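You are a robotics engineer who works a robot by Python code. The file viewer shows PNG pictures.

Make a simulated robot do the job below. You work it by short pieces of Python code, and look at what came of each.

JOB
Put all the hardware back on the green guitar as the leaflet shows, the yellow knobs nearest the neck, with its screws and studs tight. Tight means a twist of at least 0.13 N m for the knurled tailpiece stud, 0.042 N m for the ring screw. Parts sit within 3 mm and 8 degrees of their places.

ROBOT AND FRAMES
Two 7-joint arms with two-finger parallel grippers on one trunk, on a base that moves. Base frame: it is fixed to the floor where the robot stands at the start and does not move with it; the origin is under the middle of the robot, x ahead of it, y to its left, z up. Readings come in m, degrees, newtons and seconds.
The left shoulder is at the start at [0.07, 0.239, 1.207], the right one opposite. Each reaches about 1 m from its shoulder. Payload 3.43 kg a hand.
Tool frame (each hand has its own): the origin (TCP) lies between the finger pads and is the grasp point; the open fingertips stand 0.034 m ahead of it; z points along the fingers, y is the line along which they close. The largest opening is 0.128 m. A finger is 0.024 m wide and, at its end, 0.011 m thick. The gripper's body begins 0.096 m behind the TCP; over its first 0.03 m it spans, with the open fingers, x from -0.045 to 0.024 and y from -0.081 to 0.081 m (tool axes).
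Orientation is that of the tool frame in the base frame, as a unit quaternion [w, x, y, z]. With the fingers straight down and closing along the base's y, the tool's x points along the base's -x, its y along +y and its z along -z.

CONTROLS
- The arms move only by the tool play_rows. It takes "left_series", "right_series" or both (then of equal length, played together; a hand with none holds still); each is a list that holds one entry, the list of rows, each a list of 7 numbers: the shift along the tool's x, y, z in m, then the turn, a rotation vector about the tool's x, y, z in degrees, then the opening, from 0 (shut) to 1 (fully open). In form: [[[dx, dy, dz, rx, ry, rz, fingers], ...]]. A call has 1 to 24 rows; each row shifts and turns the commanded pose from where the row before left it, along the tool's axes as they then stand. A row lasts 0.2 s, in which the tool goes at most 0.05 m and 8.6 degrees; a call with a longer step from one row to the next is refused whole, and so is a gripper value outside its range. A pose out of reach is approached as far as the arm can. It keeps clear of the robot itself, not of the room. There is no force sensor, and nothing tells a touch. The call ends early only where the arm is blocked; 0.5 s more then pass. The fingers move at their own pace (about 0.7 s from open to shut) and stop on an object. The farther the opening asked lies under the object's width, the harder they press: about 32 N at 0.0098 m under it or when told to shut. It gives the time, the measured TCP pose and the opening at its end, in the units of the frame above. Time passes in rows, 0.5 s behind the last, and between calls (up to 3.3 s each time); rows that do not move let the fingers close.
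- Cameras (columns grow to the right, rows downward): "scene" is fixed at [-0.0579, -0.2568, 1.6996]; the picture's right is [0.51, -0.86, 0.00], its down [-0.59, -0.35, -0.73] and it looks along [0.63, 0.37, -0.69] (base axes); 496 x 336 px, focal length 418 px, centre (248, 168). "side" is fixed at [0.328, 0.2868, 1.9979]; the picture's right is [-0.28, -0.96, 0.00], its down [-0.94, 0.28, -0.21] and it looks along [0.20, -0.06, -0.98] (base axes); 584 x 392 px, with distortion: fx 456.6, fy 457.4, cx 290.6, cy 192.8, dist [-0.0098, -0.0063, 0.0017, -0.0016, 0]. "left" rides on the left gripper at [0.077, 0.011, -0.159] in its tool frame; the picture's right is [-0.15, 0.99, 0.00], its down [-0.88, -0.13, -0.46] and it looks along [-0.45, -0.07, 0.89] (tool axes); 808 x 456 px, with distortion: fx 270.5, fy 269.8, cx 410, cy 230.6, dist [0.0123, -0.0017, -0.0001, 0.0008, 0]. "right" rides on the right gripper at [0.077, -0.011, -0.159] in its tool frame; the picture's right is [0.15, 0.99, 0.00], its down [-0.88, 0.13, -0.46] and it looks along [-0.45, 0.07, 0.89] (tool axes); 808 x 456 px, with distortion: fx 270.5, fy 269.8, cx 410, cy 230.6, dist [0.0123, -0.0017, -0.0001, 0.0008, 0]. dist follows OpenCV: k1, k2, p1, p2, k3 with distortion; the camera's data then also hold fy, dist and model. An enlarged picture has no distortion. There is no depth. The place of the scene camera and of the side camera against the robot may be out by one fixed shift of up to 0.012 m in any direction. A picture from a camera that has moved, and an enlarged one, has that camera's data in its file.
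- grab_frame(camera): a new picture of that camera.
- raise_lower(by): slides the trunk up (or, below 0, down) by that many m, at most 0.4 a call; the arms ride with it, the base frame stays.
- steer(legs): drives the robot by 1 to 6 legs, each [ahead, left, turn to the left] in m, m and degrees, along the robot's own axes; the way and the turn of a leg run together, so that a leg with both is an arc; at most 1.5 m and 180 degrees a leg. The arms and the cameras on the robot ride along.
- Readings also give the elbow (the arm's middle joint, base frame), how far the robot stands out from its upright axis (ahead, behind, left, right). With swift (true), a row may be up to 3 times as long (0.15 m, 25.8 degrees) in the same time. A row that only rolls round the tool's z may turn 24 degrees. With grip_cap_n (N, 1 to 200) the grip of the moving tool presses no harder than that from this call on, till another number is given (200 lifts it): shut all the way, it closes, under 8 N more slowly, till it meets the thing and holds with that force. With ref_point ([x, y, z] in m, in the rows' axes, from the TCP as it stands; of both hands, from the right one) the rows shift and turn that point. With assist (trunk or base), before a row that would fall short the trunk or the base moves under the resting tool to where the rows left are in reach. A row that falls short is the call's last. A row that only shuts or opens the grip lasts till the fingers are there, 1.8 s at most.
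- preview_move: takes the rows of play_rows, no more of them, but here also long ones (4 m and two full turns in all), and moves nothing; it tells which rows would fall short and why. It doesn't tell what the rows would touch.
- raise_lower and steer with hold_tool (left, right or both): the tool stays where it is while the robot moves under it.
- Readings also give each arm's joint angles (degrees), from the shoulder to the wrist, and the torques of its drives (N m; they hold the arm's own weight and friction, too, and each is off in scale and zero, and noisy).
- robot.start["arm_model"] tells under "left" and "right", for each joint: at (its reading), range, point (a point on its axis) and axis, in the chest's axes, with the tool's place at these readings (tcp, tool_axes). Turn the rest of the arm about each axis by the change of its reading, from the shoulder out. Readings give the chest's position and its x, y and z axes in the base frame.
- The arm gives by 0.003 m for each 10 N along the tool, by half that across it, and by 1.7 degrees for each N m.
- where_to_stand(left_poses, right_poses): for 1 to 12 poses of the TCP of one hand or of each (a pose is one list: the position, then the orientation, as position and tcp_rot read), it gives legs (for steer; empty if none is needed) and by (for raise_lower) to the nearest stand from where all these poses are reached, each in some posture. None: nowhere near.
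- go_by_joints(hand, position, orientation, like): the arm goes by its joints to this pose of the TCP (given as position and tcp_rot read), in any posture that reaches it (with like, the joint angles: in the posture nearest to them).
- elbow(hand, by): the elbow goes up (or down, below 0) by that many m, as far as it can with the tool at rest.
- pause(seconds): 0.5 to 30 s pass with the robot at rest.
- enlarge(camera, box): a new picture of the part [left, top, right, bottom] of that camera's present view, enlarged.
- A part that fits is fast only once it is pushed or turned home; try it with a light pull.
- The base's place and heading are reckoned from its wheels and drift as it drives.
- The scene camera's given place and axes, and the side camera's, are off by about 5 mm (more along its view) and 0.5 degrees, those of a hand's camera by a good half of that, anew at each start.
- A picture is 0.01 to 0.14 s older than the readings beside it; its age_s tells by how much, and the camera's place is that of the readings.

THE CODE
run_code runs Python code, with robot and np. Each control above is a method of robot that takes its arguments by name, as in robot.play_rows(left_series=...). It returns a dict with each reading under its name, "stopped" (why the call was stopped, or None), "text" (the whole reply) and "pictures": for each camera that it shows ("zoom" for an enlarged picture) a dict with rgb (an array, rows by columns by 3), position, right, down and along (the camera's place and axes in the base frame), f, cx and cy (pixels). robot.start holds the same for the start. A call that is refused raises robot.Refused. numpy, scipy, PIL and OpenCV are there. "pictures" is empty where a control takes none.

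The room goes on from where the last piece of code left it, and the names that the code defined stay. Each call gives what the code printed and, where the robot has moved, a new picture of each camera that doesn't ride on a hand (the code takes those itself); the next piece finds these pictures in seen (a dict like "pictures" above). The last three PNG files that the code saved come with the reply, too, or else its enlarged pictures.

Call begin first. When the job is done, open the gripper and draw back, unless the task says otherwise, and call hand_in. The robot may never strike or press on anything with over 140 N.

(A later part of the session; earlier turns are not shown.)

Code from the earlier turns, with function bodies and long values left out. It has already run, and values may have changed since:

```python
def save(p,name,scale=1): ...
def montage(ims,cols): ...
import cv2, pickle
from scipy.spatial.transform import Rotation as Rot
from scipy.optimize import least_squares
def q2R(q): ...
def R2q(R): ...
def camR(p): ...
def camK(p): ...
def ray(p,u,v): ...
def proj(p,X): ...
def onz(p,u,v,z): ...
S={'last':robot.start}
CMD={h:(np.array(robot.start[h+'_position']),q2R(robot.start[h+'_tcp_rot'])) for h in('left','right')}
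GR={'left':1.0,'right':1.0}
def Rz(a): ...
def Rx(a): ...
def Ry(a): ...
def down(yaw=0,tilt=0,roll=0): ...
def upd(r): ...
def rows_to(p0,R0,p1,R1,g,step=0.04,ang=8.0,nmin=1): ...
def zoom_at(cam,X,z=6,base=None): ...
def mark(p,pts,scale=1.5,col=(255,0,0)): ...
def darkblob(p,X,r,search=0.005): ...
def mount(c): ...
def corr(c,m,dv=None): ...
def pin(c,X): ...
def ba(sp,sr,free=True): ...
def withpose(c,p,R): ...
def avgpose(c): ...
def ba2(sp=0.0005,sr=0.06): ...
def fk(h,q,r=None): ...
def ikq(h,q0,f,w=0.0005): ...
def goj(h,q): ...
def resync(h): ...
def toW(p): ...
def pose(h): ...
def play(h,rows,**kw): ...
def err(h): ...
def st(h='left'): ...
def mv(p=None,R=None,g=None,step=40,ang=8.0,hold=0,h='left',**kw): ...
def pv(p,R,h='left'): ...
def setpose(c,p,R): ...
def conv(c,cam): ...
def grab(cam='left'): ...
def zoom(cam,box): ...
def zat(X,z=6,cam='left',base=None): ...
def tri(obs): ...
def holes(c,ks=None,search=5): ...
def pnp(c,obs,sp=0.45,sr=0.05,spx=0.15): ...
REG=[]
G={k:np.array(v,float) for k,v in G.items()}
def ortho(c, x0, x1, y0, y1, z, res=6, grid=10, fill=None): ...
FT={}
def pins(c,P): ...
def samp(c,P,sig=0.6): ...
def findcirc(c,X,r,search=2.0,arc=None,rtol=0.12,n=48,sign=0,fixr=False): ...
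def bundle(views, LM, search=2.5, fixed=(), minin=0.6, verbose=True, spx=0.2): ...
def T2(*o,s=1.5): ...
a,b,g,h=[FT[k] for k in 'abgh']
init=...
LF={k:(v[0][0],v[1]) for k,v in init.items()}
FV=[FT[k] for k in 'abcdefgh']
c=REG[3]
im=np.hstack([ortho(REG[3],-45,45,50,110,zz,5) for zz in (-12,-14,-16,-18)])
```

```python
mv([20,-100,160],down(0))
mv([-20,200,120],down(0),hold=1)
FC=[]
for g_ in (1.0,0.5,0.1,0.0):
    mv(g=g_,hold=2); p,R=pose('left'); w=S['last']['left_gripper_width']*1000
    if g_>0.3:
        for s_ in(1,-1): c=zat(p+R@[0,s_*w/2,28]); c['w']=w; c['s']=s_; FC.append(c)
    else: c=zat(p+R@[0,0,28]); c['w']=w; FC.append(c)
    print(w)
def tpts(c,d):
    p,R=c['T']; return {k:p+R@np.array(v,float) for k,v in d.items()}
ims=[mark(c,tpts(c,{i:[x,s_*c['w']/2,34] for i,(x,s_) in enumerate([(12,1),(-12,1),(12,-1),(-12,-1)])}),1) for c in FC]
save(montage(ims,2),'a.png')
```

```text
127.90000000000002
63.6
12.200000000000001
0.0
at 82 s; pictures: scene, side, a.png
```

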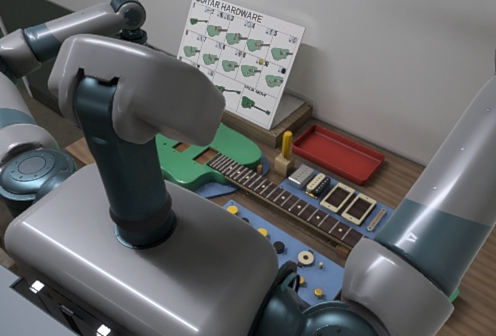

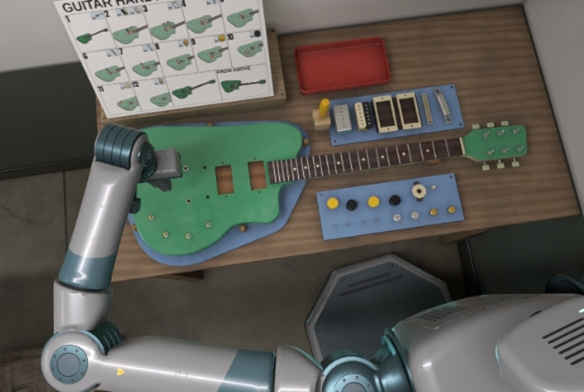

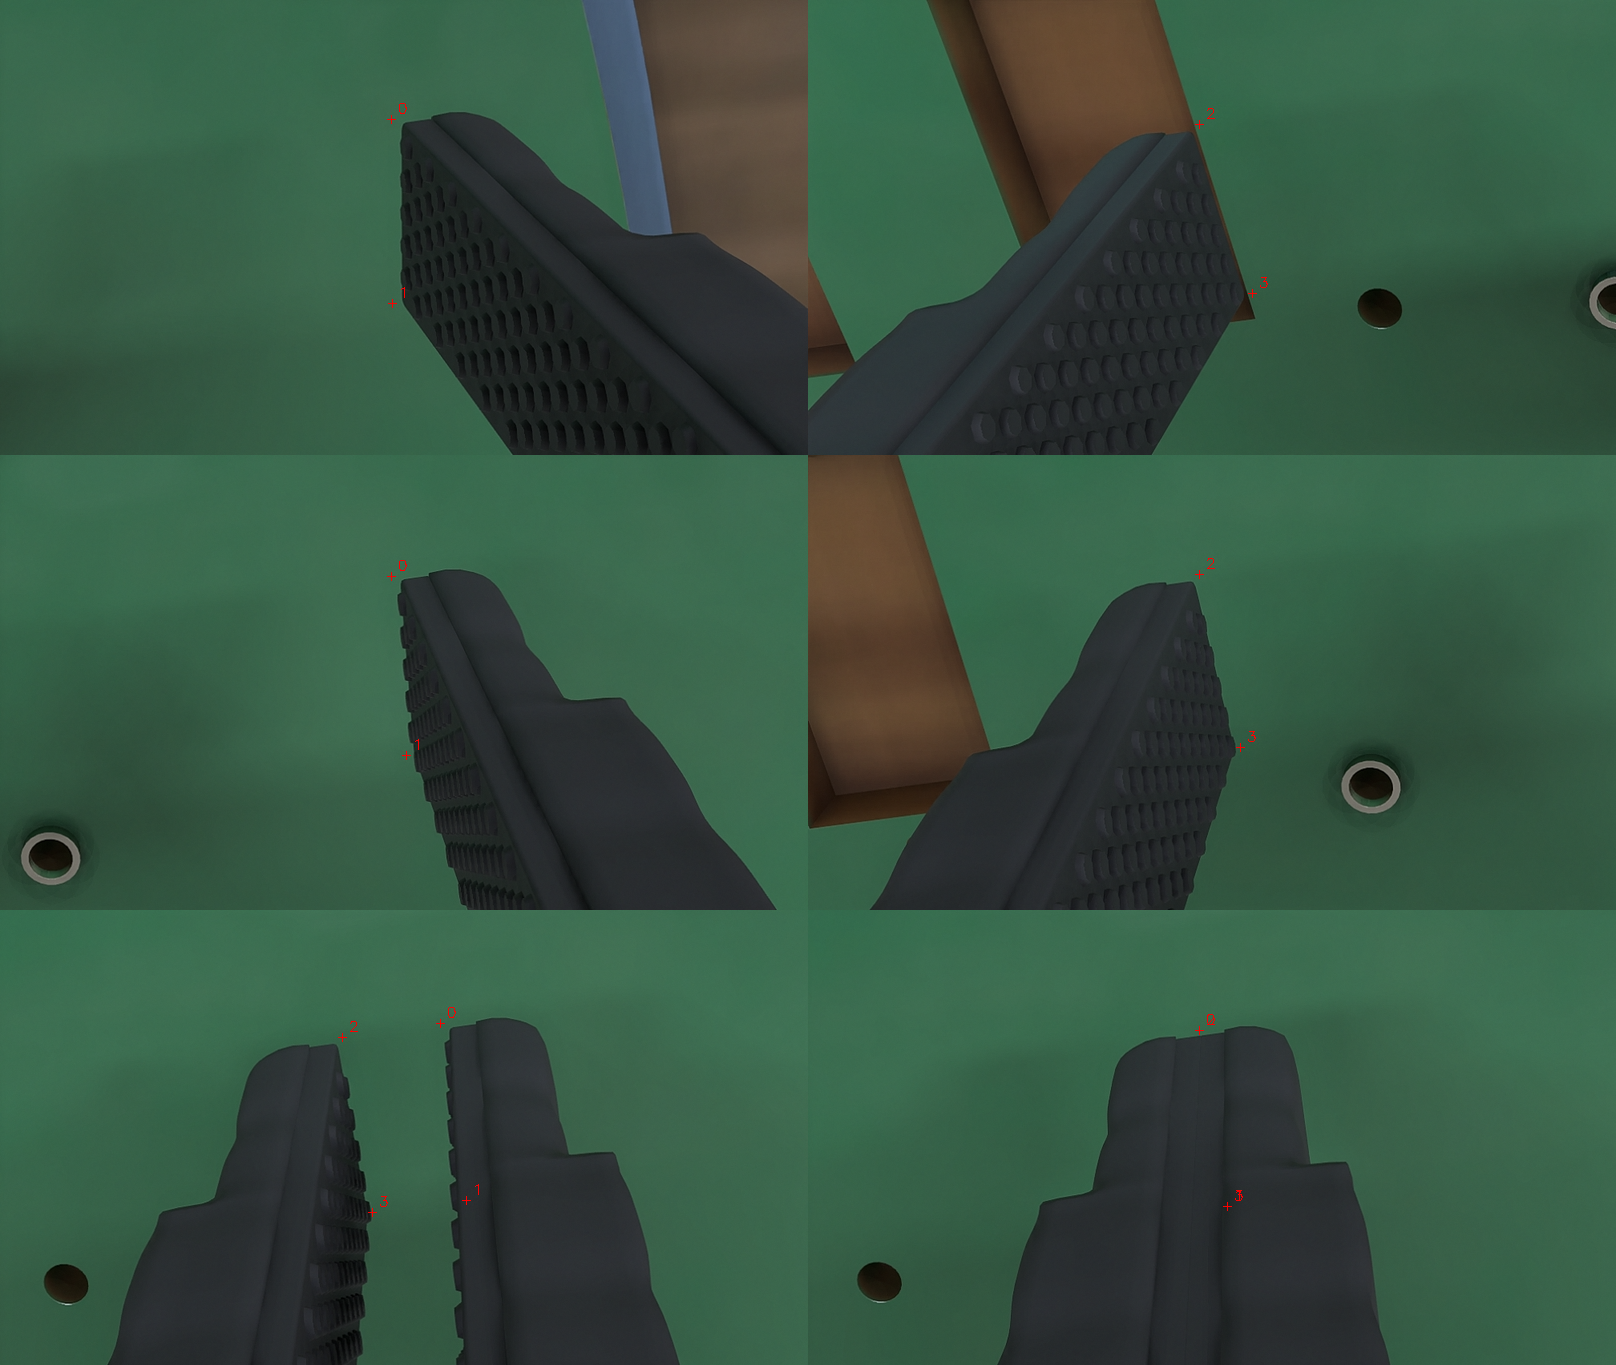

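```python
def trayT(c,u,v):
    o,r=ray(c,u,v);p,R=c['T'];return R.T@(o-p),R.T@r
def triT(obs):
    A=np.zeros((3,3));b=np.zeros(3);rs=[]
    for o,r in obs: M=np.eye(3)-np.outer(r,r);A+=M;b+=M@o;rs.append((o,r))
    X=np.linalg.solve(A,b); return X,[round(float(np.linalg.norm(np.cross(X-o,r))),2) for o,r in rs]
for s_,L_ in ((1,[(0,432,117),(2,429,119),(4,476,112)]),(-1,[(1,357,133),(3,358,127),(4,309,135)])):
    ob=[]
    for i,u,v in L_:
        o,r=trayT(FC[i],u,v); ob.append((o-[0,s_*FC[i]['w']/2,0],r))
    print(triT(ob))
mv([25,100,60],down(0),g=1.0,hold=2)
LG={k:(G[k],{'s':2.4,'b':4.4,'t':4.4}[k[0]]) for k in G}
def locate(c,LM,ks=None,search=2.5,quiet=False,minin=0.6):
    ob=[];nm=[]
    for k in ks or LM:
        v=LM[k]; d=findcirc(c,v[0],v[1],search,**(v[2] if len(v)>2 else {}))
        if d and d['inl']>minin and abs(d['r']/v[1]-1)<0.12: ob.append((np.array(v[0]),d['uv'])); nm.append(k)
    x,res=pnp(c,ob) if ob else (None,None)
    if not quiet: print('loc',nm,'d',None if x is None else x.round(2),'res',None if x is None else round(res,2))
    return nm
prev=None
for d in ([0,0,0],[0.5,0,0],[0.5,0,0],[0.5,0,0],[-0.5,0,0],[-0.5,0,0],[0,0.5,0],[0,0.5,0],[0,-0.5,0],[0,-0.5,0],[0,0,-1],[0,0,-1],[0,0,-5],[0,0,1]):
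    mv(CMD['left'][0]+d,hold=1); c=zat([0,115,0],2.4); nm=locate(c,LG,quiet=True); p=c['T'][0]
    print(d,len(nm),'true-cmd',(p-CMD['left'][0]).round(2),'step',None if prev is None else (p-prev).round(2),'read-true',(c['tcp'][0]-p).round(2),(c['T0'][0]-p).round(2),'rot',Rot.from_matrix(c['T'][1]@CMD['left'][1].T).as_rotvec(degrees=True).round(2)); prev=p
save(c,'a.png',.5)
```

```text
(array([12.1162,  4.363 , 32.3799]), [0.02, 0.01, 0.01])
(array([11.9129, -4.0442, 32.9352]), [0.07, 0.06, 0.02])
[0, 0, 0] 6 true-cmd [ 0.29 -1.93 -2.59] step None read-true [ 0.98 -0.17  0.19] [0.7  0.43 0.46] rot [ 0.05  0.46 -0.06]
[0.5, 0, 0] 6 true-cmd [ 0.41 -0.56 -1.99] step [0.62 1.37 0.6 ] read-true [-0.56 -0.16  0.99] [-0.53  0.27  0.91] rot [-0.02  0.41 -0.06]
[0.5, 0, 0] 6 true-cmd [ 1.5  -0.74 -1.38] step [ 1.59 -0.18  0.61] read-true [-0.09 -0.19 -0.52] [-0.67 -0.05 -0.17] rot [ 0.01  0.43 -0.06]
[0.5, 0, 0] 7 true-cmd [ 1.28 -0.41 -1.11] step [0.28 0.33 0.27] read-true [-0.12 -0.18 -0.39] [-0.71 -0.01 -0.05] rot [ 0.01  0.43 -0.09]
[-0.5, 0, 0] 7 true-cmd [ 1.77 -0.21 -0.88] step [-0.01  0.2   0.23] read-true [-0.13 -0.28 -0.52] [-0.71 -0.09 -0.18] rot [ 0.02  0.41 -0.06]
[-0.5, 0, 0] 7 true-cmd [ 2.26 -0.26 -0.88] step [-0.01 -0.06  0.  ] read-true [-0.12 -0.22 -0.52] [-0.7  -0.03 -0.18] rot [ 0.05  0.43 -0.06]
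[0, 0.5, 0] 7 true-cmd [ 1.8   0.32 -1.16] step [-0.47  1.09 -0.28] read-true [-0.43 -0.11  1.66] [0.4  0.19 1.42] rot [-0.01  0.39 -0.1 ]
[0, 0.5, 0] 7 true-cmd [ 1.76  0.05 -1.2 ] step [-0.03  0.23 -0.04] read-true [-0.41 -0.24  1.6 ] [0.43 0.02 1.41] rot [-0.    0.39 -0.07]
[0, -0.5, 0] 7 true-cmd [ 1.72  0.55 -1.2 ] step [-0.04  0.    0.01] read-true [-0.37 -0.24  1.6 ] [0.46 0.02 1.4 ] rot [-0.    0.39 -0.07]
[0, -0.5, 0] 6 true-cmd [ 1.13 -0.04 -1.7 ] step [-0.59 -1.09 -0.5 ] read-true [ 0.45 -0.73 -0.8 ] [ 0.08 -0.05  0.04] rot [ 0.1   0.41 -0.08]
[0, 0, -1] 7 true-cmd [ 1.23  0.46 -2.  ] step [ 0.1  0.5 -1.3] read-true [ 0.74 -1.08  0.6 ] [ 0.49 -0.87  1.02] rot [ 0.04  0.46 -0.08]
[0, 0, -1] 7 true-cmd [ 1.22  0.52 -1.1 ] step [-0.01  0.06 -0.1 ] read-true [ 0.73 -1.04  0.5 ] [ 0.44 -0.82  0.97] rot [ 0.07  0.46 -0.06]
[0, 0, -5] 7 true-cmd [ 1.32  1.06 -1.41] step [ 0.1   0.54 -5.31] read-true [ 0.67 -0.46  1.51] [0.52 0.05 0.73] rot [ 0.05  0.42 -0.06]
[0, 0, 1] 7 true-cmd [ 1.43  0.64 -2.27] step [ 0.11 -0.42  0.14] read-true [ 0.7  -0.32  1.67] [0.55 0.15 0.9 ] rot [ 0.01  0.41 -0.09]
at 91 s; pictures: scene, side, a.png
```

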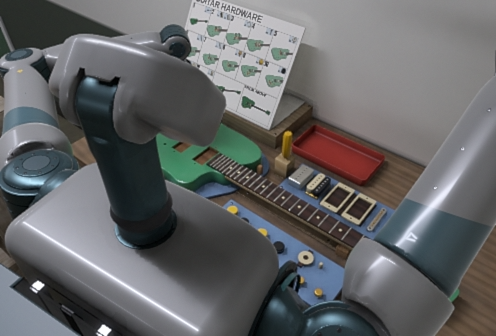

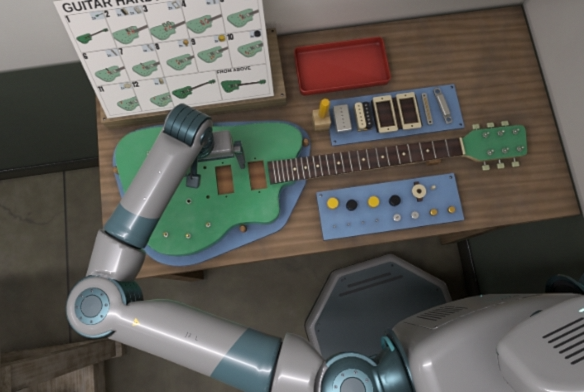

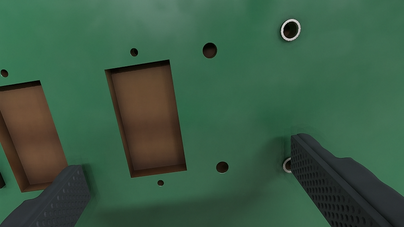

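```python
def meas(tag=''):
    global prev
    c=zat([0,110,0],2.4); nm=locate(c,LG,quiet=True); p=c['T'][0]
    print(tag,len(nm),'true-cmd',(p-CMD['left'][0]).round(2),'step',(p-prev).round(2),'rot',Rot.from_matrix(c['T'][1]@CMD['left'][1].T).as_rotvec(degrees=True).round(2)); prev=p; return c
mv([30,95,60]); meas('move')
for i in range(3): upd(robot.pause(seconds=1.5)); meas('pause')
mv([40,105,70]); mv([30,95,60]); meas('move from +')
for i in range(2): upd(robot.pause(seconds=1.5)); meas('pause')
def path(pts,h='left',g=None,**kw):
    p,R=CMD[h]; rows=[]; g=GR[h] if g is None else g
    for q in pts:
        q,R1=(q if isinstance(q,tuple) else (q,R)); q=np.array(q,float)
        rows+=rows_to(p,R,q,R1,g,45,8.4); p,R=q,R1
    return play(h,rows,**kw)
def wig(p,a=2.5,n=12):
    pts=[]
    for i in range(n):
        A=a*(1-i/n); t=i*np.pi/2
        pts.append(np.array(p)+A*np.array([np.cos(t),np.sin(t),0.7*np.cos(t+0.8)]))
    path(pts+[np.array(p)])
for d in ([0,0,0],[0.3,0,0],[0.3,0,0],[0,0.3,0],[0,0.3,0],[-0.6,-0.6,0]):
    wig(CMD['left'][0]+d); c=meas('wig %s'%d)
save(c,'a.png',.2)
```

```text
move 6 true-cmd [ 1.2  -0.56 -1.57] step [ 4.27 -6.2   6.69] rot [ 0.05  0.45 -0.05]
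pause 7 true-cmd [ 0.98 -0.31 -1.62] step [-0.22  0.25 -0.04] rot [-0.    0.44 -0.05]
pause 8 true-cmd [ 0.96 -0.35 -1.62] step [-0.02 -0.04 -0.01] rot [ 0.01  0.44 -0.08]
pause 7 true-cmd [ 0.98 -0.31 -1.62] step [0.02 0.03 0.01] rot [-0.    0.44 -0.05]
move from + 6 true-cmd [ 0.86 -1.97 -0.29] step [-0.12 -1.66  1.33] rot [ 0.11  0.38 -0.06]
pause 6 true-cmd [ 0.5  -2.04 -0.87] step [-0.37 -0.07 -0.58] rot [ 0.09  0.43 -0.08]
pause 6 true-cmd [ 0.49 -2.02 -0.86] step [-0.01  0.02  0.01] rot [ 0.09  0.43 -0.07]
wig [0, 0, 0] 6 true-cmd [ 1.43 -0.25 -1.24] step [ 0.94  1.77 -0.38] rot [ 0.08  0.38 -0.07]
wig [0.3, 0, 0] 6 true-cmd [ 1.57 -0.36 -1.1 ] step [ 0.44 -0.1   0.14] rot [ 0.08  0.39 -0.08]
wig [0.3, 0, 0] 7 true-cmd [ 2.85  0.76 -0.7 ] step [1.57 1.12 0.4 ] rot [ 0.09  0.41 -0.06]
wig [0, 0.3, 0] 6 true-cmd [ 1.47  0.18 -0.75] step [-1.37 -0.29 -0.05] rot [ 0.11  0.42 -0.07]
wig [0, 0.3, 0] 6 true-cmd [ 1.43  0.11 -1.49] step [-0.04  0.23 -0.74] rot [ 0.06  0.38 -0.07]
wig [-0.6, -0.6, 0] 6 true-cmd [ 1.83 -0.39 -1.22] step [-0.2  -1.1   0.28] rot [ 0.1   0.42 -0.08]
at 117 s; pictures: scene, side, a.png
```

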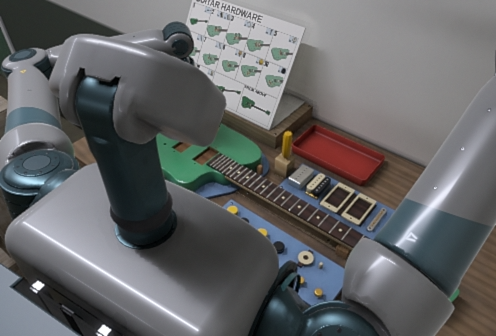

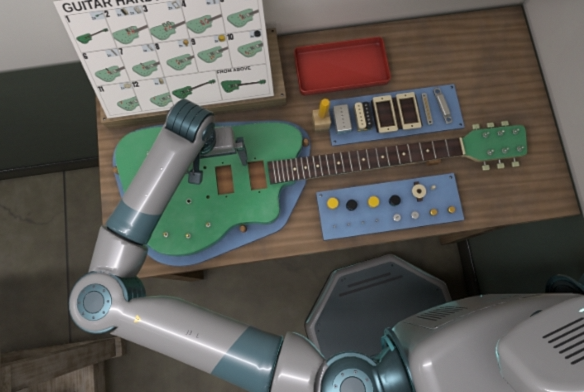

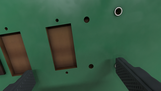

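```python
mv([30,92,60]); mv([30,95,60])
RAMP=[]
for d,n in (([0,0.25,0],10),([0,-0.25,0],10),([0.25,0,0],10),([0,0,-0.5],10)):
    for i in range(n):
        mv(CMD['left'][0]+d); c=meas(str(d)); RAMP.append((CMD['left'][0].copy(),c['T'],S['last']['left_joint angles'],S['last']['left_joint torques']))
save(c,'a.png',.2)
```

```text
[0, 0.25, 0] 6 true-cmd [ 1.74  0.63 -0.66] step [-0.1   1.27  0.56] rot [ 0.09  0.39 -0.06]
[0, 0.25, 0] 6 true-cmd [ 1.63  0.41 -0.66] step [-0.11  0.02 -0.  ] rot [ 0.06  0.38 -0.07]
[0, 0.25, 0] 6 true-cmd [ 1.64  0.1  -0.68] step [ 0.02 -0.06 -0.02] rot [ 0.09  0.4  -0.07]
[0, 0.25, 0] 6 true-cmd [ 1.62 -0.13 -0.7 ] step [-0.02  0.02 -0.02] rot [ 0.05  0.39 -0.07]
[0, 0.25, 0] 6 true-cmd [ 1.78  0.04 -0.96] step [ 0.15  0.42 -0.26] rot [ 0.05  0.38 -0.08]
[0, 0.25, 0] 7 true-cmd [ 1.78 -0.04 -1.04] step [ 0.    0.17 -0.08] rot [ 0.05  0.39 -0.05]
[0, 0.25, 0] 6 true-cmd [ 1.93  0.14 -1.36] step [ 0.15  0.43 -0.33] rot [ 0.06  0.37 -0.08]
[0, 0.25, 0] 6 true-cmd [ 1.9  -0.1  -1.38] step [-0.03  0.01 -0.02] rot [ 0.06  0.38 -0.07]
[0, 0.25, 0] 7 true-cmd [ 1.43  0.82 -0.83] step [-0.47  1.17  0.56] rot [ 0.08  0.4  -0.06]
[0, 0.25, 0] 6 true-cmd [ 1.37  0.7  -0.71] step [-0.06  0.13  0.11] rot [ 0.07  0.41 -0.08]
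[0, -0.25, 0] 7 true-cmd [ 1.39  0.93 -0.69] step [ 0.02 -0.02  0.02] rot [ 0.08  0.39 -0.04]
[0, -0.25, 0] 6 true-cmd [ 1.44  0.27 -1.01] step [ 0.04 -0.91 -0.32] rot [ 0.1   0.39 -0.06]
[0, -0.25, 0] 6 true-cmd [ 1.39  0.52 -1.06] step [-0.04  0.   -0.05] rot [ 0.07  0.39 -0.07]
[0, -0.25, 0] 6 true-cmd [ 1.44  0.73 -1.03] step [ 0.04 -0.04  0.03] rot [ 0.09  0.4  -0.07]
[0, -0.25, 0] 6 true-cmd [ 1.53  0.56 -0.74] step [ 0.09 -0.42  0.29] rot [ 0.1   0.39 -0.07]
[0, -0.25, 0] 7 true-cmd [ 1.32  0.87 -0.83] step [-0.21  0.05 -0.09] rot [ 0.1   0.39 -0.05]
[0, -0.25, 0] 6 true-cmd [ 1.37  0.24 -0.15] step [ 0.05 -0.88  0.69] rot [ 0.09  0.38 -0.06]
[0, -0.25, 0] 6 true-cmd [ 1.36  0.54 -0.14] step [-0.    0.05  0.01] rot [ 0.05  0.37 -0.07]
[0, -0.25, 0] 6 true-cmd [ 2.03  0.49 -0.28] step [ 0.67 -0.3  -0.15] rot [ 0.03  0.35 -0.08]
[0, -0.25, 0] 6 true-cmd [ 2.19  0.74 -0.45] step [ 0.16 -0.   -0.16] rot [ 0.02  0.36 -0.08]
[0.25, 0, 0] 6 true-cmd [ 1.9   0.72 -0.47] step [-0.04 -0.02 -0.02] rot [ 0.02  0.36 -0.08]
[0.25, 0, 0] 6 true-cmd [ 1.65  0.73 -0.47] step [-0.    0.01  0.  ] rot [ 0.02  0.36 -0.08]
[0.25, 0, 0] 6 true-cmd [ 2.15  0.43 -0.75] step [ 0.76 -0.3  -0.28] rot [ 0.05  0.38 -0.07]
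[0.25, 0, 0] 6 true-cmd [ 1.98  0.39 -0.83] step [ 0.08 -0.05 -0.08] rot [ 0.09  0.39 -0.07]
[0.25, 0, 0] 6 true-cmd [ 1.13  0.25 -1.16] step [-0.6  -0.14 -0.33] rot [ 0.09  0.4  -0.07]
[0.25, 0, 0] 6 true-cmd [ 0.81  0.3  -1.2 ] step [-0.07  0.06 -0.04] rot [ 0.05  0.39 -0.07]
[0.25, 0, 0] 6 true-cmd [ 1.21  0.02 -1.45] step [ 0.65 -0.28 -0.25] rot [ 0.04  0.39 -0.07]
[0.25, 0, 0] 6 true-cmd [ 1.08  0.   -1.57] step [ 0.12 -0.02 -0.12] rot [ 0.05  0.4  -0.07]
[0.25, 0, 0] 7 true-cmd [ 1.71 -0.35 -0.95] step [ 0.88 -0.35  0.61] rot [ 0.03  0.43 -0.05]
[0.25, 0, 0] 6 true-cmd [ 1.42 -0.36 -0.89] step [-0.04 -0.02  0.06] rot [ 0.05  0.41 -0.08]
[0, 0, -0.5] 6 true-cmd [ 0.94 -0.13 -1.77] step [-0.48  0.24 -1.38] rot [ 0.09  0.39 -0.07]
[0, 0, -0.5] 6 true-cmd [ 1.46 -0.45 -1.46] step [ 0.51 -0.33 -0.2 ] rot [ 0.05  0.37 -0.07]
[0, 0, -0.5] 6 true-cmd [ 1.59 -0.49 -1.07] step [ 0.14 -0.04 -0.11] rot [ 0.05  0.38 -0.08]
[0, 0, -0.5] 6 true-cmd [ 1.58 -0.5  -0.59] step [-0.02 -0.01 -0.01] rot [ 0.05  0.37 -0.08]
[0, 0, -0.5] 6 true-cmd [ 1.71 -0.17 -0.3 ] step [ 0.13  0.34 -0.21] rot [ 0.05  0.37 -0.08]
[0, 0, -0.5] 6 true-cmd [ 1.14 -0.11 -0.25] step [-0.57  0.06 -0.46] rot [ 0.07  0.41 -0.06]
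[0, 0, -0.5] 6 true-cmd [ 0.81  0.3  -0.33] step [-0.32  0.41 -0.57] rot [ 0.08  0.41 -0.06]
[0, 0, -0.5] 6 true-cmd [0.65 0.34 0.11] step [-0.16  0.04 -0.06] rot [ 0.02  0.34 -0.07]
[0, 0, -0.5] 6 true-cmd [0.64 0.33 0.59] step [-0.01 -0.01 -0.02] rot [ 0.02  0.35 -0.07]
[0, 0, -0.5] 6 true-cmd [ 1.44 -0.05 -0.14] step [ 0.8  -0.38 -1.23] rot [ 0.04  0.36 -0.08]
at 133 s; pictures: scene, side, a.png
```

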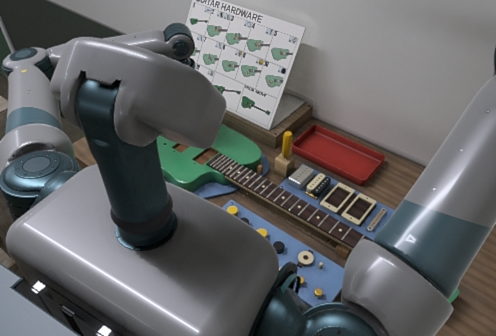

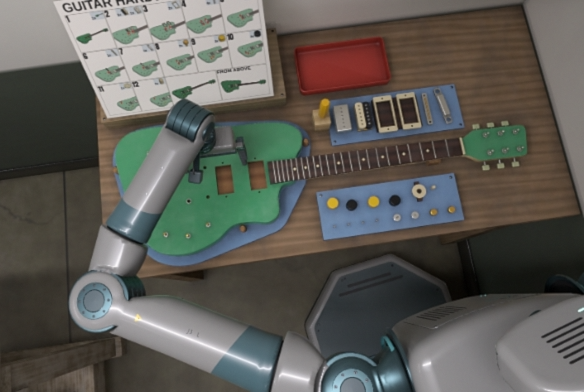

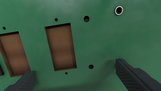

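```python
def rebase(T,a=0.6,ar=0.8,h='left'):
    p,R=CMD[h]; rv=Rot.from_matrix(T[1]@R.T).as_rotvec()
    CMD[h]=(p+a*(T[0]-p),Rot.from_rotvec(rv*ar).as_matrix()@R)
def dR(R1,R0): return Rot.from_matrix(R1@R0.T).as_rotvec(degrees=True)
def look(X,LM,z=3,ks=None,quiet=False,search=2.5):
    c=zat(X,z); c['nm']=locate(c,LM,ks,search,quiet); return c
def servo(p,R,X,LM,z=3,tol=0.35,tolz=0.6,n=5,ks=None,**kw):
    p=np.array(p,float)
    for i in range(n):
        mv(p,R,hold=1,**kw); c=look(X,LM,z,ks,quiet=True); e=c['T'][0]-p; er=dR(c['T'][1],R)
        print('servo',len(c['nm']),e.round(2),er.round(2))
        if np.linalg.norm(e[:2])<tol and abs(e[2])<tolz and np.abs(er).max()<0.25: break
        if i<n-1: rebase(c['T'],0.9 if np.linalg.norm(e)>1.2 else 0.6)
    return c
def W(mm): return float(np.clip(mm/128.,0,1))
def tips(c,w=None):
    w=w or S['last']['left_gripper_width']*1000
    return list(tpts(c,{i:[x,s_*w/2,34] for i,(x,s_) in enumerate([(12,1),(-12,1),(12,-1),(-12,-1)])}).values())
rebase(c['T'],0.8,1.0)
mv([30,60,160],down(0),g=W(92))
PM=(LF['pm1'][0]+LF['pm6'][0])/2
mv([PM[0],PM[1],160],down(90)); st()
c=servo([PM[0],PM[1],45],down(90),PM+[0,-35,0],LF,2.6,tol=0.6,n=3); st()
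save(mark(c,tips(c)+[PM],1.3),'a.png')
```

```text
l pos [ 125.5 -231.8  158. ] err [ 0.7  1.2 -2. ] [-0.06 -0.25 -0.14] w 92.0 q [  95   19  -82   90   94 -100  153] tau [27.51, 1.08, 9.98, -0.45, 0.17, 0.06, 0.01]
servo 7 [ 0.54  3.39 -2.07] [-0.07 -0.28 -0.03]
servo 7 [ 0.54 -0.6  -0.15] [ 0.32  0.13 -0.05]
servo 7 [ 0.08 -1.14  0.69] [-0.09 -0.14 -0.03]
l pos [ 124.5 -234.4   45. ] err [-0.2 -1.3 -0. ] [-0.15 -0.17  0.02] w 92.0 q [ 87  20 -88  92  87 -91 154] tau [27.21, -0.04, 9.96, -0.03, 0.09, 0.0, -0.01]
at 141 s; pictures: scene, side, a.png
```

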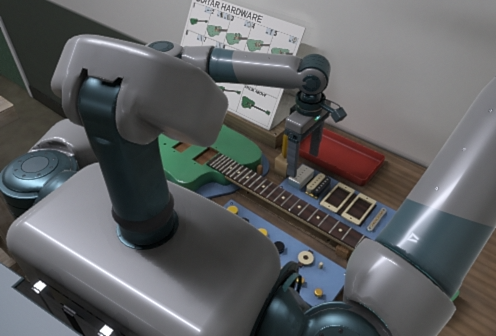

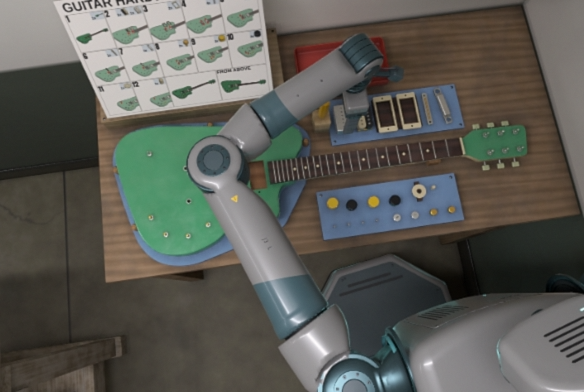

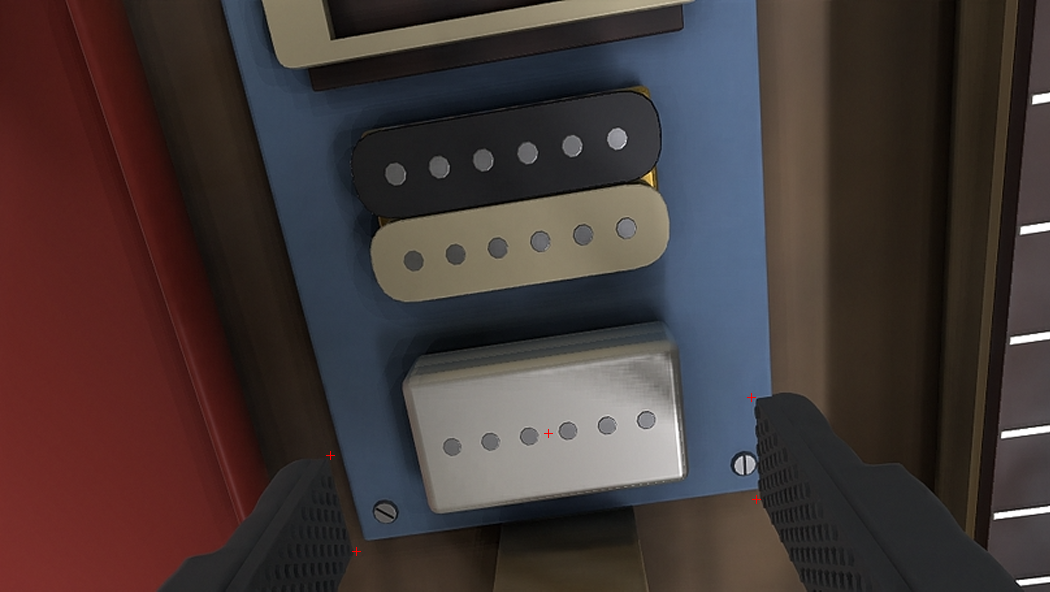

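```python
rebase(c['T'],0.5)
mv([PM[0],PM[1],18],step=15); s1=zat([125,-200,70],6,'scene')
c=servo([PM[0],PM[1],3.5],down(90),PM+[0,-35,0],LF,2.6,tol=0.8,n=2,step=10); st()
save(montage([s1,zat([125,-200,70],6,'scene')],2),'a.png'); save(mark(c,tips(c)+[PM],1),'b.png')
```

```text
servo 7 [0.41 0.19 0.04] [-0.13 -0.08 -0.04]
l pos [ 125.8 -232.6    3.6] err [1.1 0.5 0.1] [-0.15 -0.17  0.02] w 92.0 q [ 84  20 -89  91  84 -89 153] tau [26.95, 0.54, 9.9, 0.47, 0.04, 0.14, -0.06]
at 143 s; pictures: scene, side, a.png, b.png
```

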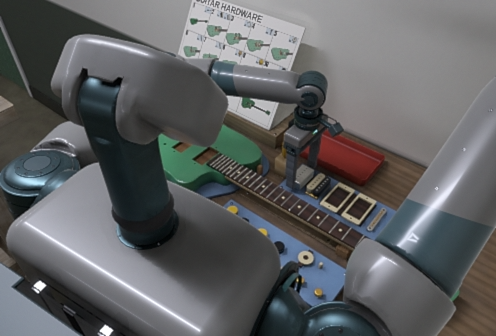

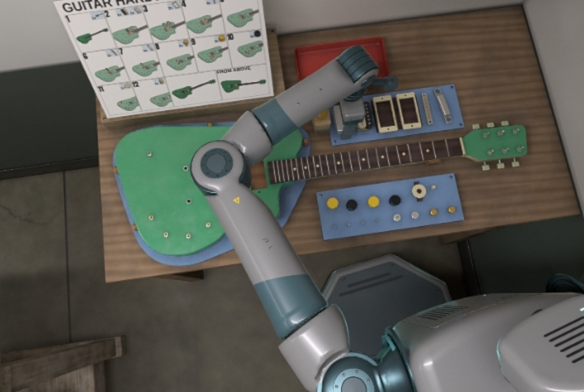

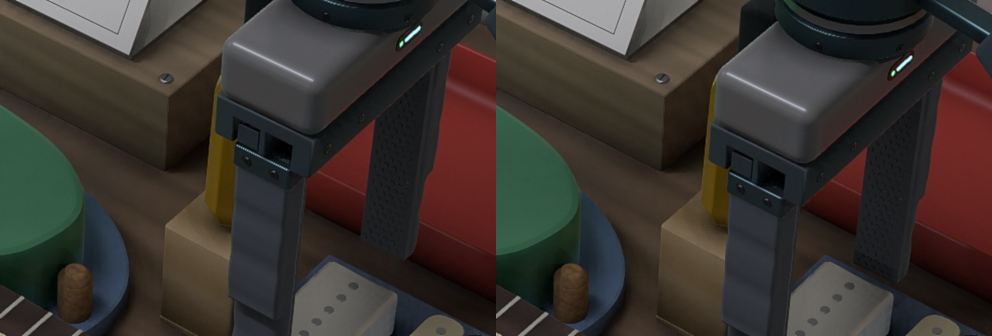

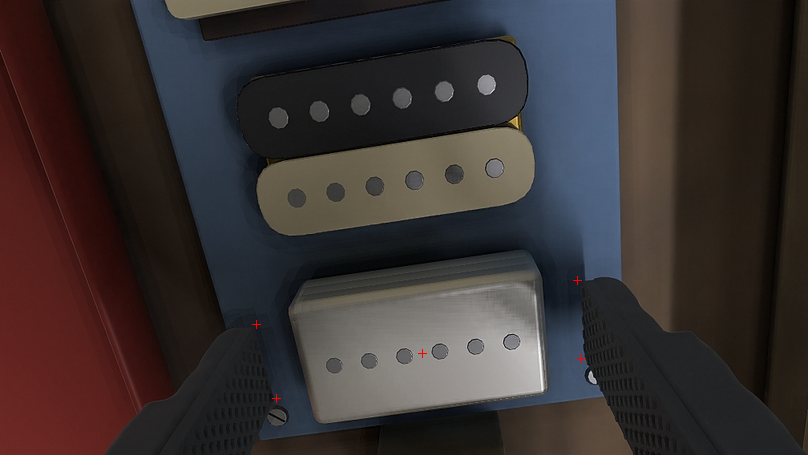

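```python
def grip(g=0.0,cap=None,hold=1):
    kw={} if cap is None else {'grip_cap_n':cap}
    r=play('left',[[0,0,0,0,0,0,float(g)]]*(1+hold),**kw); print('w',round(r['left_gripper_width']*1000,1)); return r
def fitpart(c,P0,R0,feats,search=2.0,sz=0.4,sxy=2.,stilt=0.5,syaw=3,quiet=False,minin=0.55):
    # part pose (world) from circle features given in part coordinates
    ob=[]
    for v in feats:
        d=findcirc(c,P0+R0@np.array(v[0],float),v[1],search,**(v[2] if len(v)>2 else {}))
        if d and d['inl']>minin: ob.append((np.array(v[0],float),d['uv']))
    def PR(x): return P0+x[:3],Rot.from_rotvec(x[3:],degrees=True).as_matrix()@R0
    def f(x):
        P,R=PR(x); return np.concatenate([(pins(c,P+R@X)-uv)/0.2 for X,uv in ob]+[x/np.array([sxy,sxy,sz,stilt,stilt,syaw])])
    s=least_squares(f,np.zeros(6),loss='soft_l1',f_scale=2)
    if not quiet: print('part n',len(ob),'d',s.x.round(2),'res',round(np.abs(s.fun[:-6]).max()*0.2,2) if ob else None)
    return PR(s.x)
def toT(c,P,R): p,Rt=c['T']; return Rt.T@(P-p),Rt.T@R
def frT(T,H): return T[0]+T[1]@H[0],T[1]@H[1]
def tcp_for(P,R,H): Rt=R@H[1].T; return P-Rt@H[0],Rt
FPM=[([x,0,0],2.4) for x in (-25,-15,-5,5,15,25)]
grip(0,20)
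LFs={k:v for k,v in LF.items() if k[:2]!='pm'}
c=look(PM+[0,-35,0],LFs,2.6); P,R=fitpart(c,PM,np.eye(3),FPM); H=toT(c,P,R); print(H[0])
mv(CMD['left'][0]+[0,0,15],step=8,hold=1)
c=look(PM+[0,-35,0],LFs,2.6); P,R=fitpart(c,*frT(c['T'],H),FPM); H=toT(c,P,R); print(H[0]); st()
save(c,'a.png')
```

```text
w 69.5
loc ['pc1', 'pc6', 'pk1', 'pk6', 'fs3'] d [-0.42  0.25 -0.27 -0.16  0.   -0.1 ] res 5.93
part n 6 d [ 0.12  0.04 -0.27 -0.   -0.01 -0.03] res 0.09
[-0.1926  0.1356 24.5742]
loc ['pc1', 'pc6', 'pk1', 'pk6'] d [ 0.5   0.44  0.04  0.01 -0.   -0.  ] res 0.2
part n 6 d [ 0.01  0.04 -0.11  0.   -0.02 -0.02] res 0.05
[-0.2312  0.1296 24.6819]
l pos [ 123.3 -234.8   19.1] err [-1.5 -1.7  0.6] [-0.09  0.07 -0.06] w 69.5 q [ 85  19 -88  92  85 -90 154] tau [28.51, 0.77, 10.6, 0.83, 0.19, -0.01, 0.0]
at 145 s; pictures: scene, side, a.png
```

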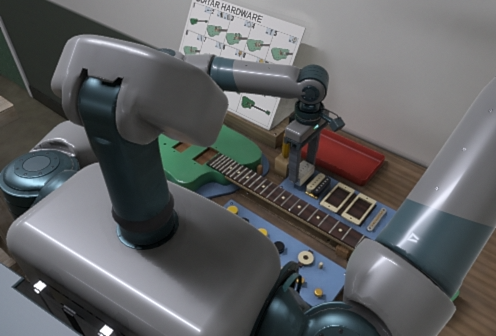

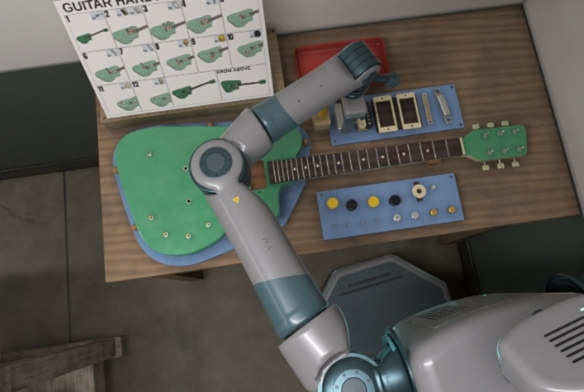

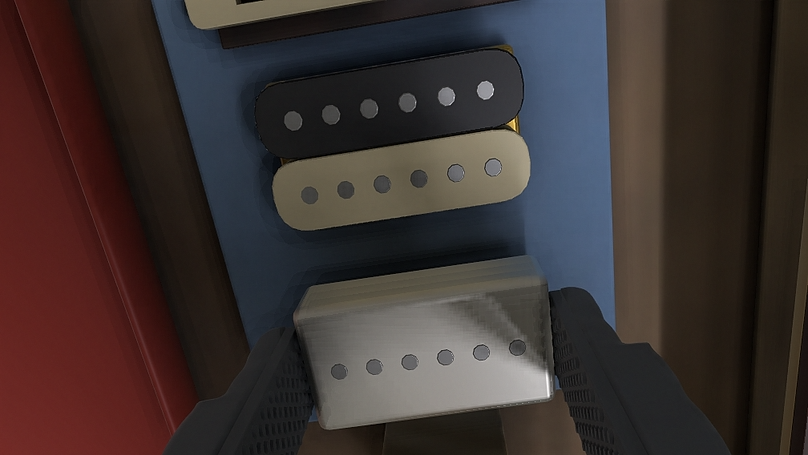

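```python
for k in ('fs1','fs2','fs3','pm1','pm6'): LF.pop(k,None)
mv([124.7,-235,165],step=30)
mv([0,0,165],down(0)); 
Rp=Rz(180)
p,R=tcp_for(np.array([0,0,45.]),Rp,H); mv([p[0],p[1],120],R); 
c=servo(p,R,[0,70,0],LG,2.0,tol=1,n=2,ks=['s3','s4','b1','b2','t1','t2'])
P,R_=fitpart(c,*frT(c['T'],H),FPM); H=toT(c,P,R_); print(H[0])
p,R=tcp_for(np.array([0,0,29.5]),Rp,H)
c=servo(p,R,[0,65,0],LG,2.0,tol=0.35,n=5,ks=['s3','s4','b1','b2','t1','t2'],step=10); st()
save(mark(c,[[x,y,0] for x in(-35.8,35.8) for y in (-19.8,19.8)],1.5),'a.png')
```

```text
servo 3 [-1.08 -2.15 -0.28] [-0.19  0.04  0.28]
servo 3 [-0.32  0.39  0.36] [ 0.26  0.08 -0.16]
part n 6 d [-0.03  0.03 -0.   -0.   -0.05  0.06] res 0.05
[-0.2061  0.1023 24.685 ]
servo 3 [-0.16  0.91  1.71] [ 0.25  0.05 -0.09]
servo 3 [-0.25  0.12 -0.64] [ 0.2  -0.06 -0.07]
servo 3 [-0.87  0.12 -0.3 ] [-0.18 -0.28 -0.08]
servo 3 [-0.68 -0.8  -0.92] [-0.21  0.44 -0.09]
servo 3 [0.07 0.06 0.35] [ 0.06  0.14 -0.09]
l pos [ 0.7 -1.5 55.5] err [ 0.8 -1.6  1.3] [0.03 0.1  0.02] w 69.5 q [ 82  54 -80 117  87 -96 -36] tau [21.43, 1.78, 10.01, 0.03, 0.05, -0.06, 0.0]
at 158 s; pictures: scene, side, a.png
```

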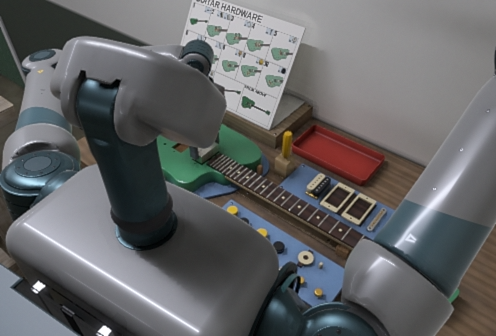

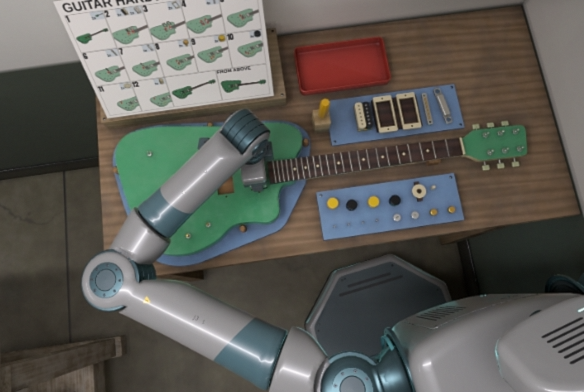

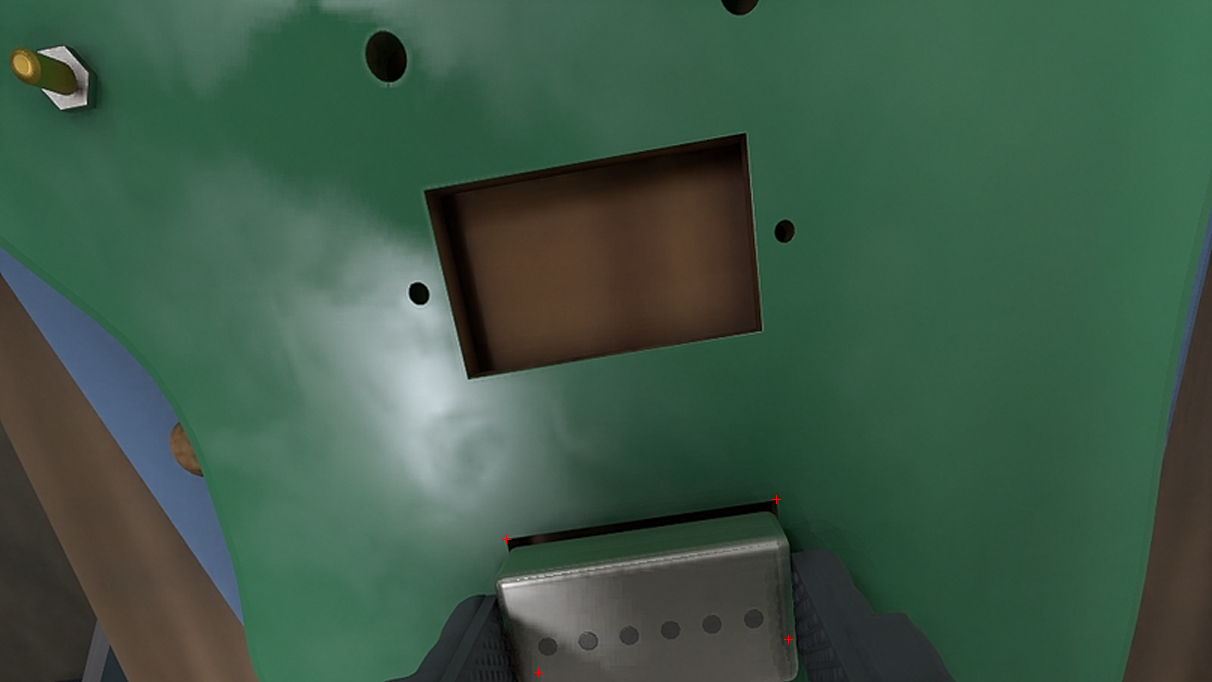

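```python
def servo(p,R,X,LM,z=3,tol=0.35,tolz=0.7,n=5,ks=None,tola=0.4,**kw):
    p=np.array(p,float)
    for i in range(n):
        mv(p,R,hold=1,**kw); c=look(X,LM,z,ks,quiet=True); e=c['T'][0]-p; er=dR(c['T'][1],R)
        print('servo',len(c['nm']),e.round(2),er.round(2))
        if np.linalg.norm(e[:2])<tol and abs(e[2])<tolz and np.abs(er).max()<tola: break
        if i<n-1: rebase(c['T'],0.9 if np.linalg.norm(e)>1.5 else 0.6,0.7 if np.abs(er).max()>0.3 else 0)
    return c
def lower(Pt,Rp,H,zs,feats,X,LM,z=2,ks=None,lim=1.6):
    for zz in zs:
        p,R=tcp_for(np.array([Pt[0],Pt[1],zz]),Rp,H); mv(p,step=3,hold=1)
        c=look(X,LM,z,ks,quiet=True); P,R_=fitpart(c,*frT(c['T'],H),feats,quiet=True,sz=1); H2=toT(c,P,R_)
        print(zz,'n',len(c['nm']),'part',P.round(2),dR(R_,Rp).round(2),'slip',(H2[0]-H[0]).round(2),'tau',S['last']['left_joint torques'])
        if P[2]-zz>lim: print('held up'); break
    return c,P
KS=['s3','s4','b1','b2','t1','t2']
c,P=lower([0,0],Rp,H,[26,23,18,14,12.2],FPM,[0,65,0],LG,2,KS)
save(c,'a.png')
```

```text
26 n 3 part [ 0.39  0.08 26.83] [ 0.07  0.08 -0.07] slip [ 0.01 -0.   -0.02] tau [20.54, 3.05, 10.0, 0.45, 0.1, 0.06, -0.08]
23 n 3 part [ 0.51  0.67 23.88] [ 0.04  0.1  -0.11] slip [-0.    0.01 -0.01] tau [20.55, 3.27, 9.81, 0.14, -0.02, 0.02, -0.05]
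18 n 3 part [ 0.69  0.72 19.27] [ 0.11 -0.1   0.04] slip [ 0.   -0.01 -0.02] tau [20.7, 2.93, 9.76, 0.02, -0.23, -0.27, -0.07]
14 n 3 part [ 0.72  0.72 14.95] [ 0.05 -0.09  0.02] slip [-0.04  0.01  0.05] tau [20.77, 3.31, 9.68, -0.72, -0.74, -0.2, -0.16]
12.2 n 3 part [ 0.74  0.76 13.12] [ 0.04 -0.07  0.03] slip [ 0.01 -0.02 -0.02] tau [20.77, 3.91, 9.68, -0.47, -0.95, -0.09, -0.17]
at 162 s; pictures: scene, side, a.png
```

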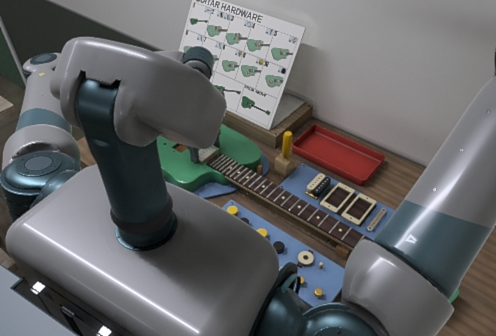

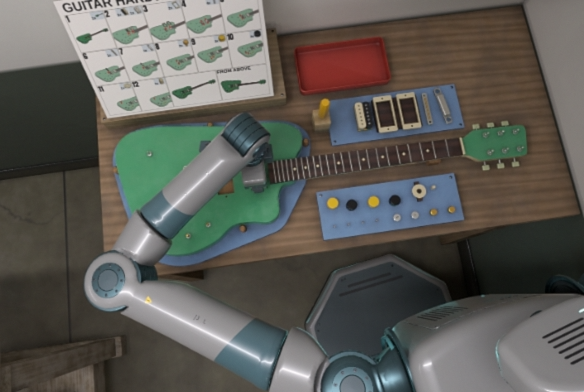

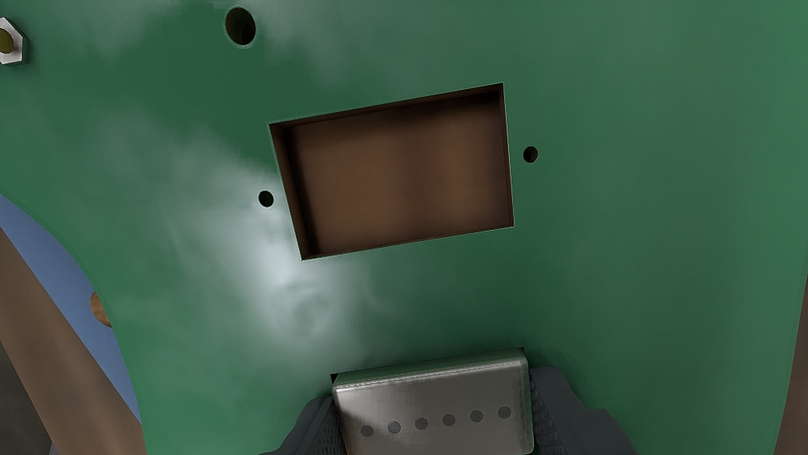

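```python
def partnow(H,feats,X,LM,z=2,ks=None,sz=1):
    c=look(X,LM,z,ks,quiet=True); P,R_=fitpart(c,*frT(c['T'],H),feats,quiet=True,sz=sz); H2=toT(c,P,R_)
    print('n',len(c['nm']),'part',P.round(2),Rot.from_matrix(R_).as_euler('xyz',degrees=True).round(2),'slip',(H2[0]-H[0]).round(2),'cmd-true',(CMD['left'][0]-c['T'][0]).round(1),'tau',S['last']['left_joint torques'])
    return c,P
def nudge(d,**kw): return mv(CMD['left'][0]+np.array(d,float),hold=1,**kw)
for i in range(5):
    nudge([-P[0]*0.8,-P[1]*0.8,0]); c,P=partnow(H,FPM,[0,60,0],LG,2,KS)
    if np.abs(P[:2]).max()<0.3: break
for i in range(2):
    nudge([0,0,-0.8]); c,P=partnow(H,FPM,[0,60,0],LG,2,KS)
save(c,'a.png',0.6)
```

```text
n 2 part [ 0.74  0.69 13.01] [  -0.1     0.08 -179.96] slip [-0.02  0.    0.01] cmd-true [-1.3 -1.3 -0.8] tau [21.94, 4.11, 10.56, 0.09, -0.44, -0.22, -0.07]
n 2 part [ 0.47  0.59 12.6 ] [ -0.16   0.2  179.97] slip [-0.03 -0.01  0.04] cmd-true [-1.6 -1.7 -0.4] tau [20.9, 3.04, 9.8, 0.22, 0.18, -0.14, -0.1]
n 2 part [ 0.08  0.56 12.58] [ -0.16   0.19 179.93] slip [-0.04 -0.01  0.08] cmd-true [-1.6 -2.2 -0.5] tau [20.8, 3.16, 9.69, 0.56, 0.12, -0.05, -0.05]
n 2 part [-0.06 -0.11 12.55] [ -0.17   0.22 179.94] slip [-0.06  0.    0.09] cmd-true [-1.5 -2.  -0.4] tau [20.28, 2.08, 9.45, 0.78, 0.07, 0.17, -0.01]
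n 2 part [-0.12 -0.27 12.54] [ -0.15   0.24 179.92] slip [-0.05  0.01  0.09] cmd-true [-1.4 -1.8 -1.2] tau [18.47, 3.03, 8.81, 1.14, 0.34, 0.18, -0.01]
n 2 part [-0.29 -0.37 12.58] [ -0.13   0.22 179.91] slip [-0.02 -0.01  0.02] cmd-true [-1.3 -1.7 -2. ] tau [18.78, 2.81, 8.46, 0.87, 0.32, 0.09, -0.04]
at 165 s; pictures: scene, side, a.png
```

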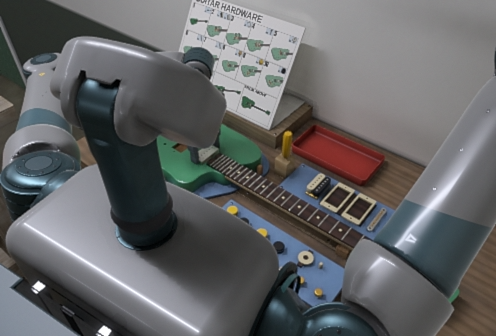

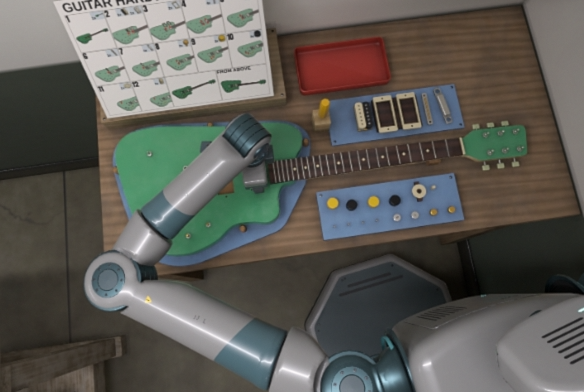

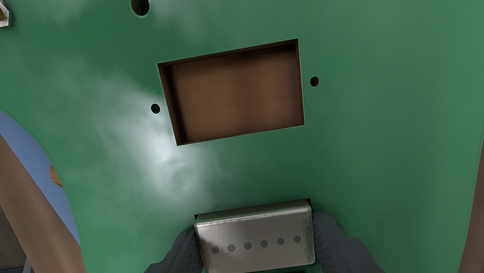

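```python
nudge([0.3,0.4,-1.8]); c,P=partnow(H,FPM,[0,60,0],LG,2,KS)
nudge([0,0,3.5]); c,P=partnow(H,FPM,[0,60,0],LG,2,KS)
nudge([0,0,2]); c,P=partnow(H,FPM,[0,60,0],LG,2,KS)
save(c,'a.png',0.3)
```

```text
n 2 part [-0.24 -0.3  12.43] [  0.07   0.17 179.9 ] slip [-0.02 -0.02  0.03] cmd-true [-1.  -1.4 -3.7] tau [17.56, 2.86, 7.61, -0.43, -0.39, 0.13, -0.08]
n 2 part [ 0.74 -0.6  12.47] [ -0.23   0.13 179.94] slip [-0.01 -0.    0.06] cmd-true [-2.  -1.  -0.2] tau [21.3, 2.64, 9.95, 0.57, -0.02, 0.05, -0.02]
n 2 part [ 0.64 -0.72 14.53] [  -0.38    0.2  -179.94] slip [0.01 0.02 0.01] cmd-true [-1.9 -0.8 -0.2] tau [21.67, 1.53, 10.09, 1.03, 0.23, 0.32, -0.04]
at 167 s; pictures: scene, side, a.png
```

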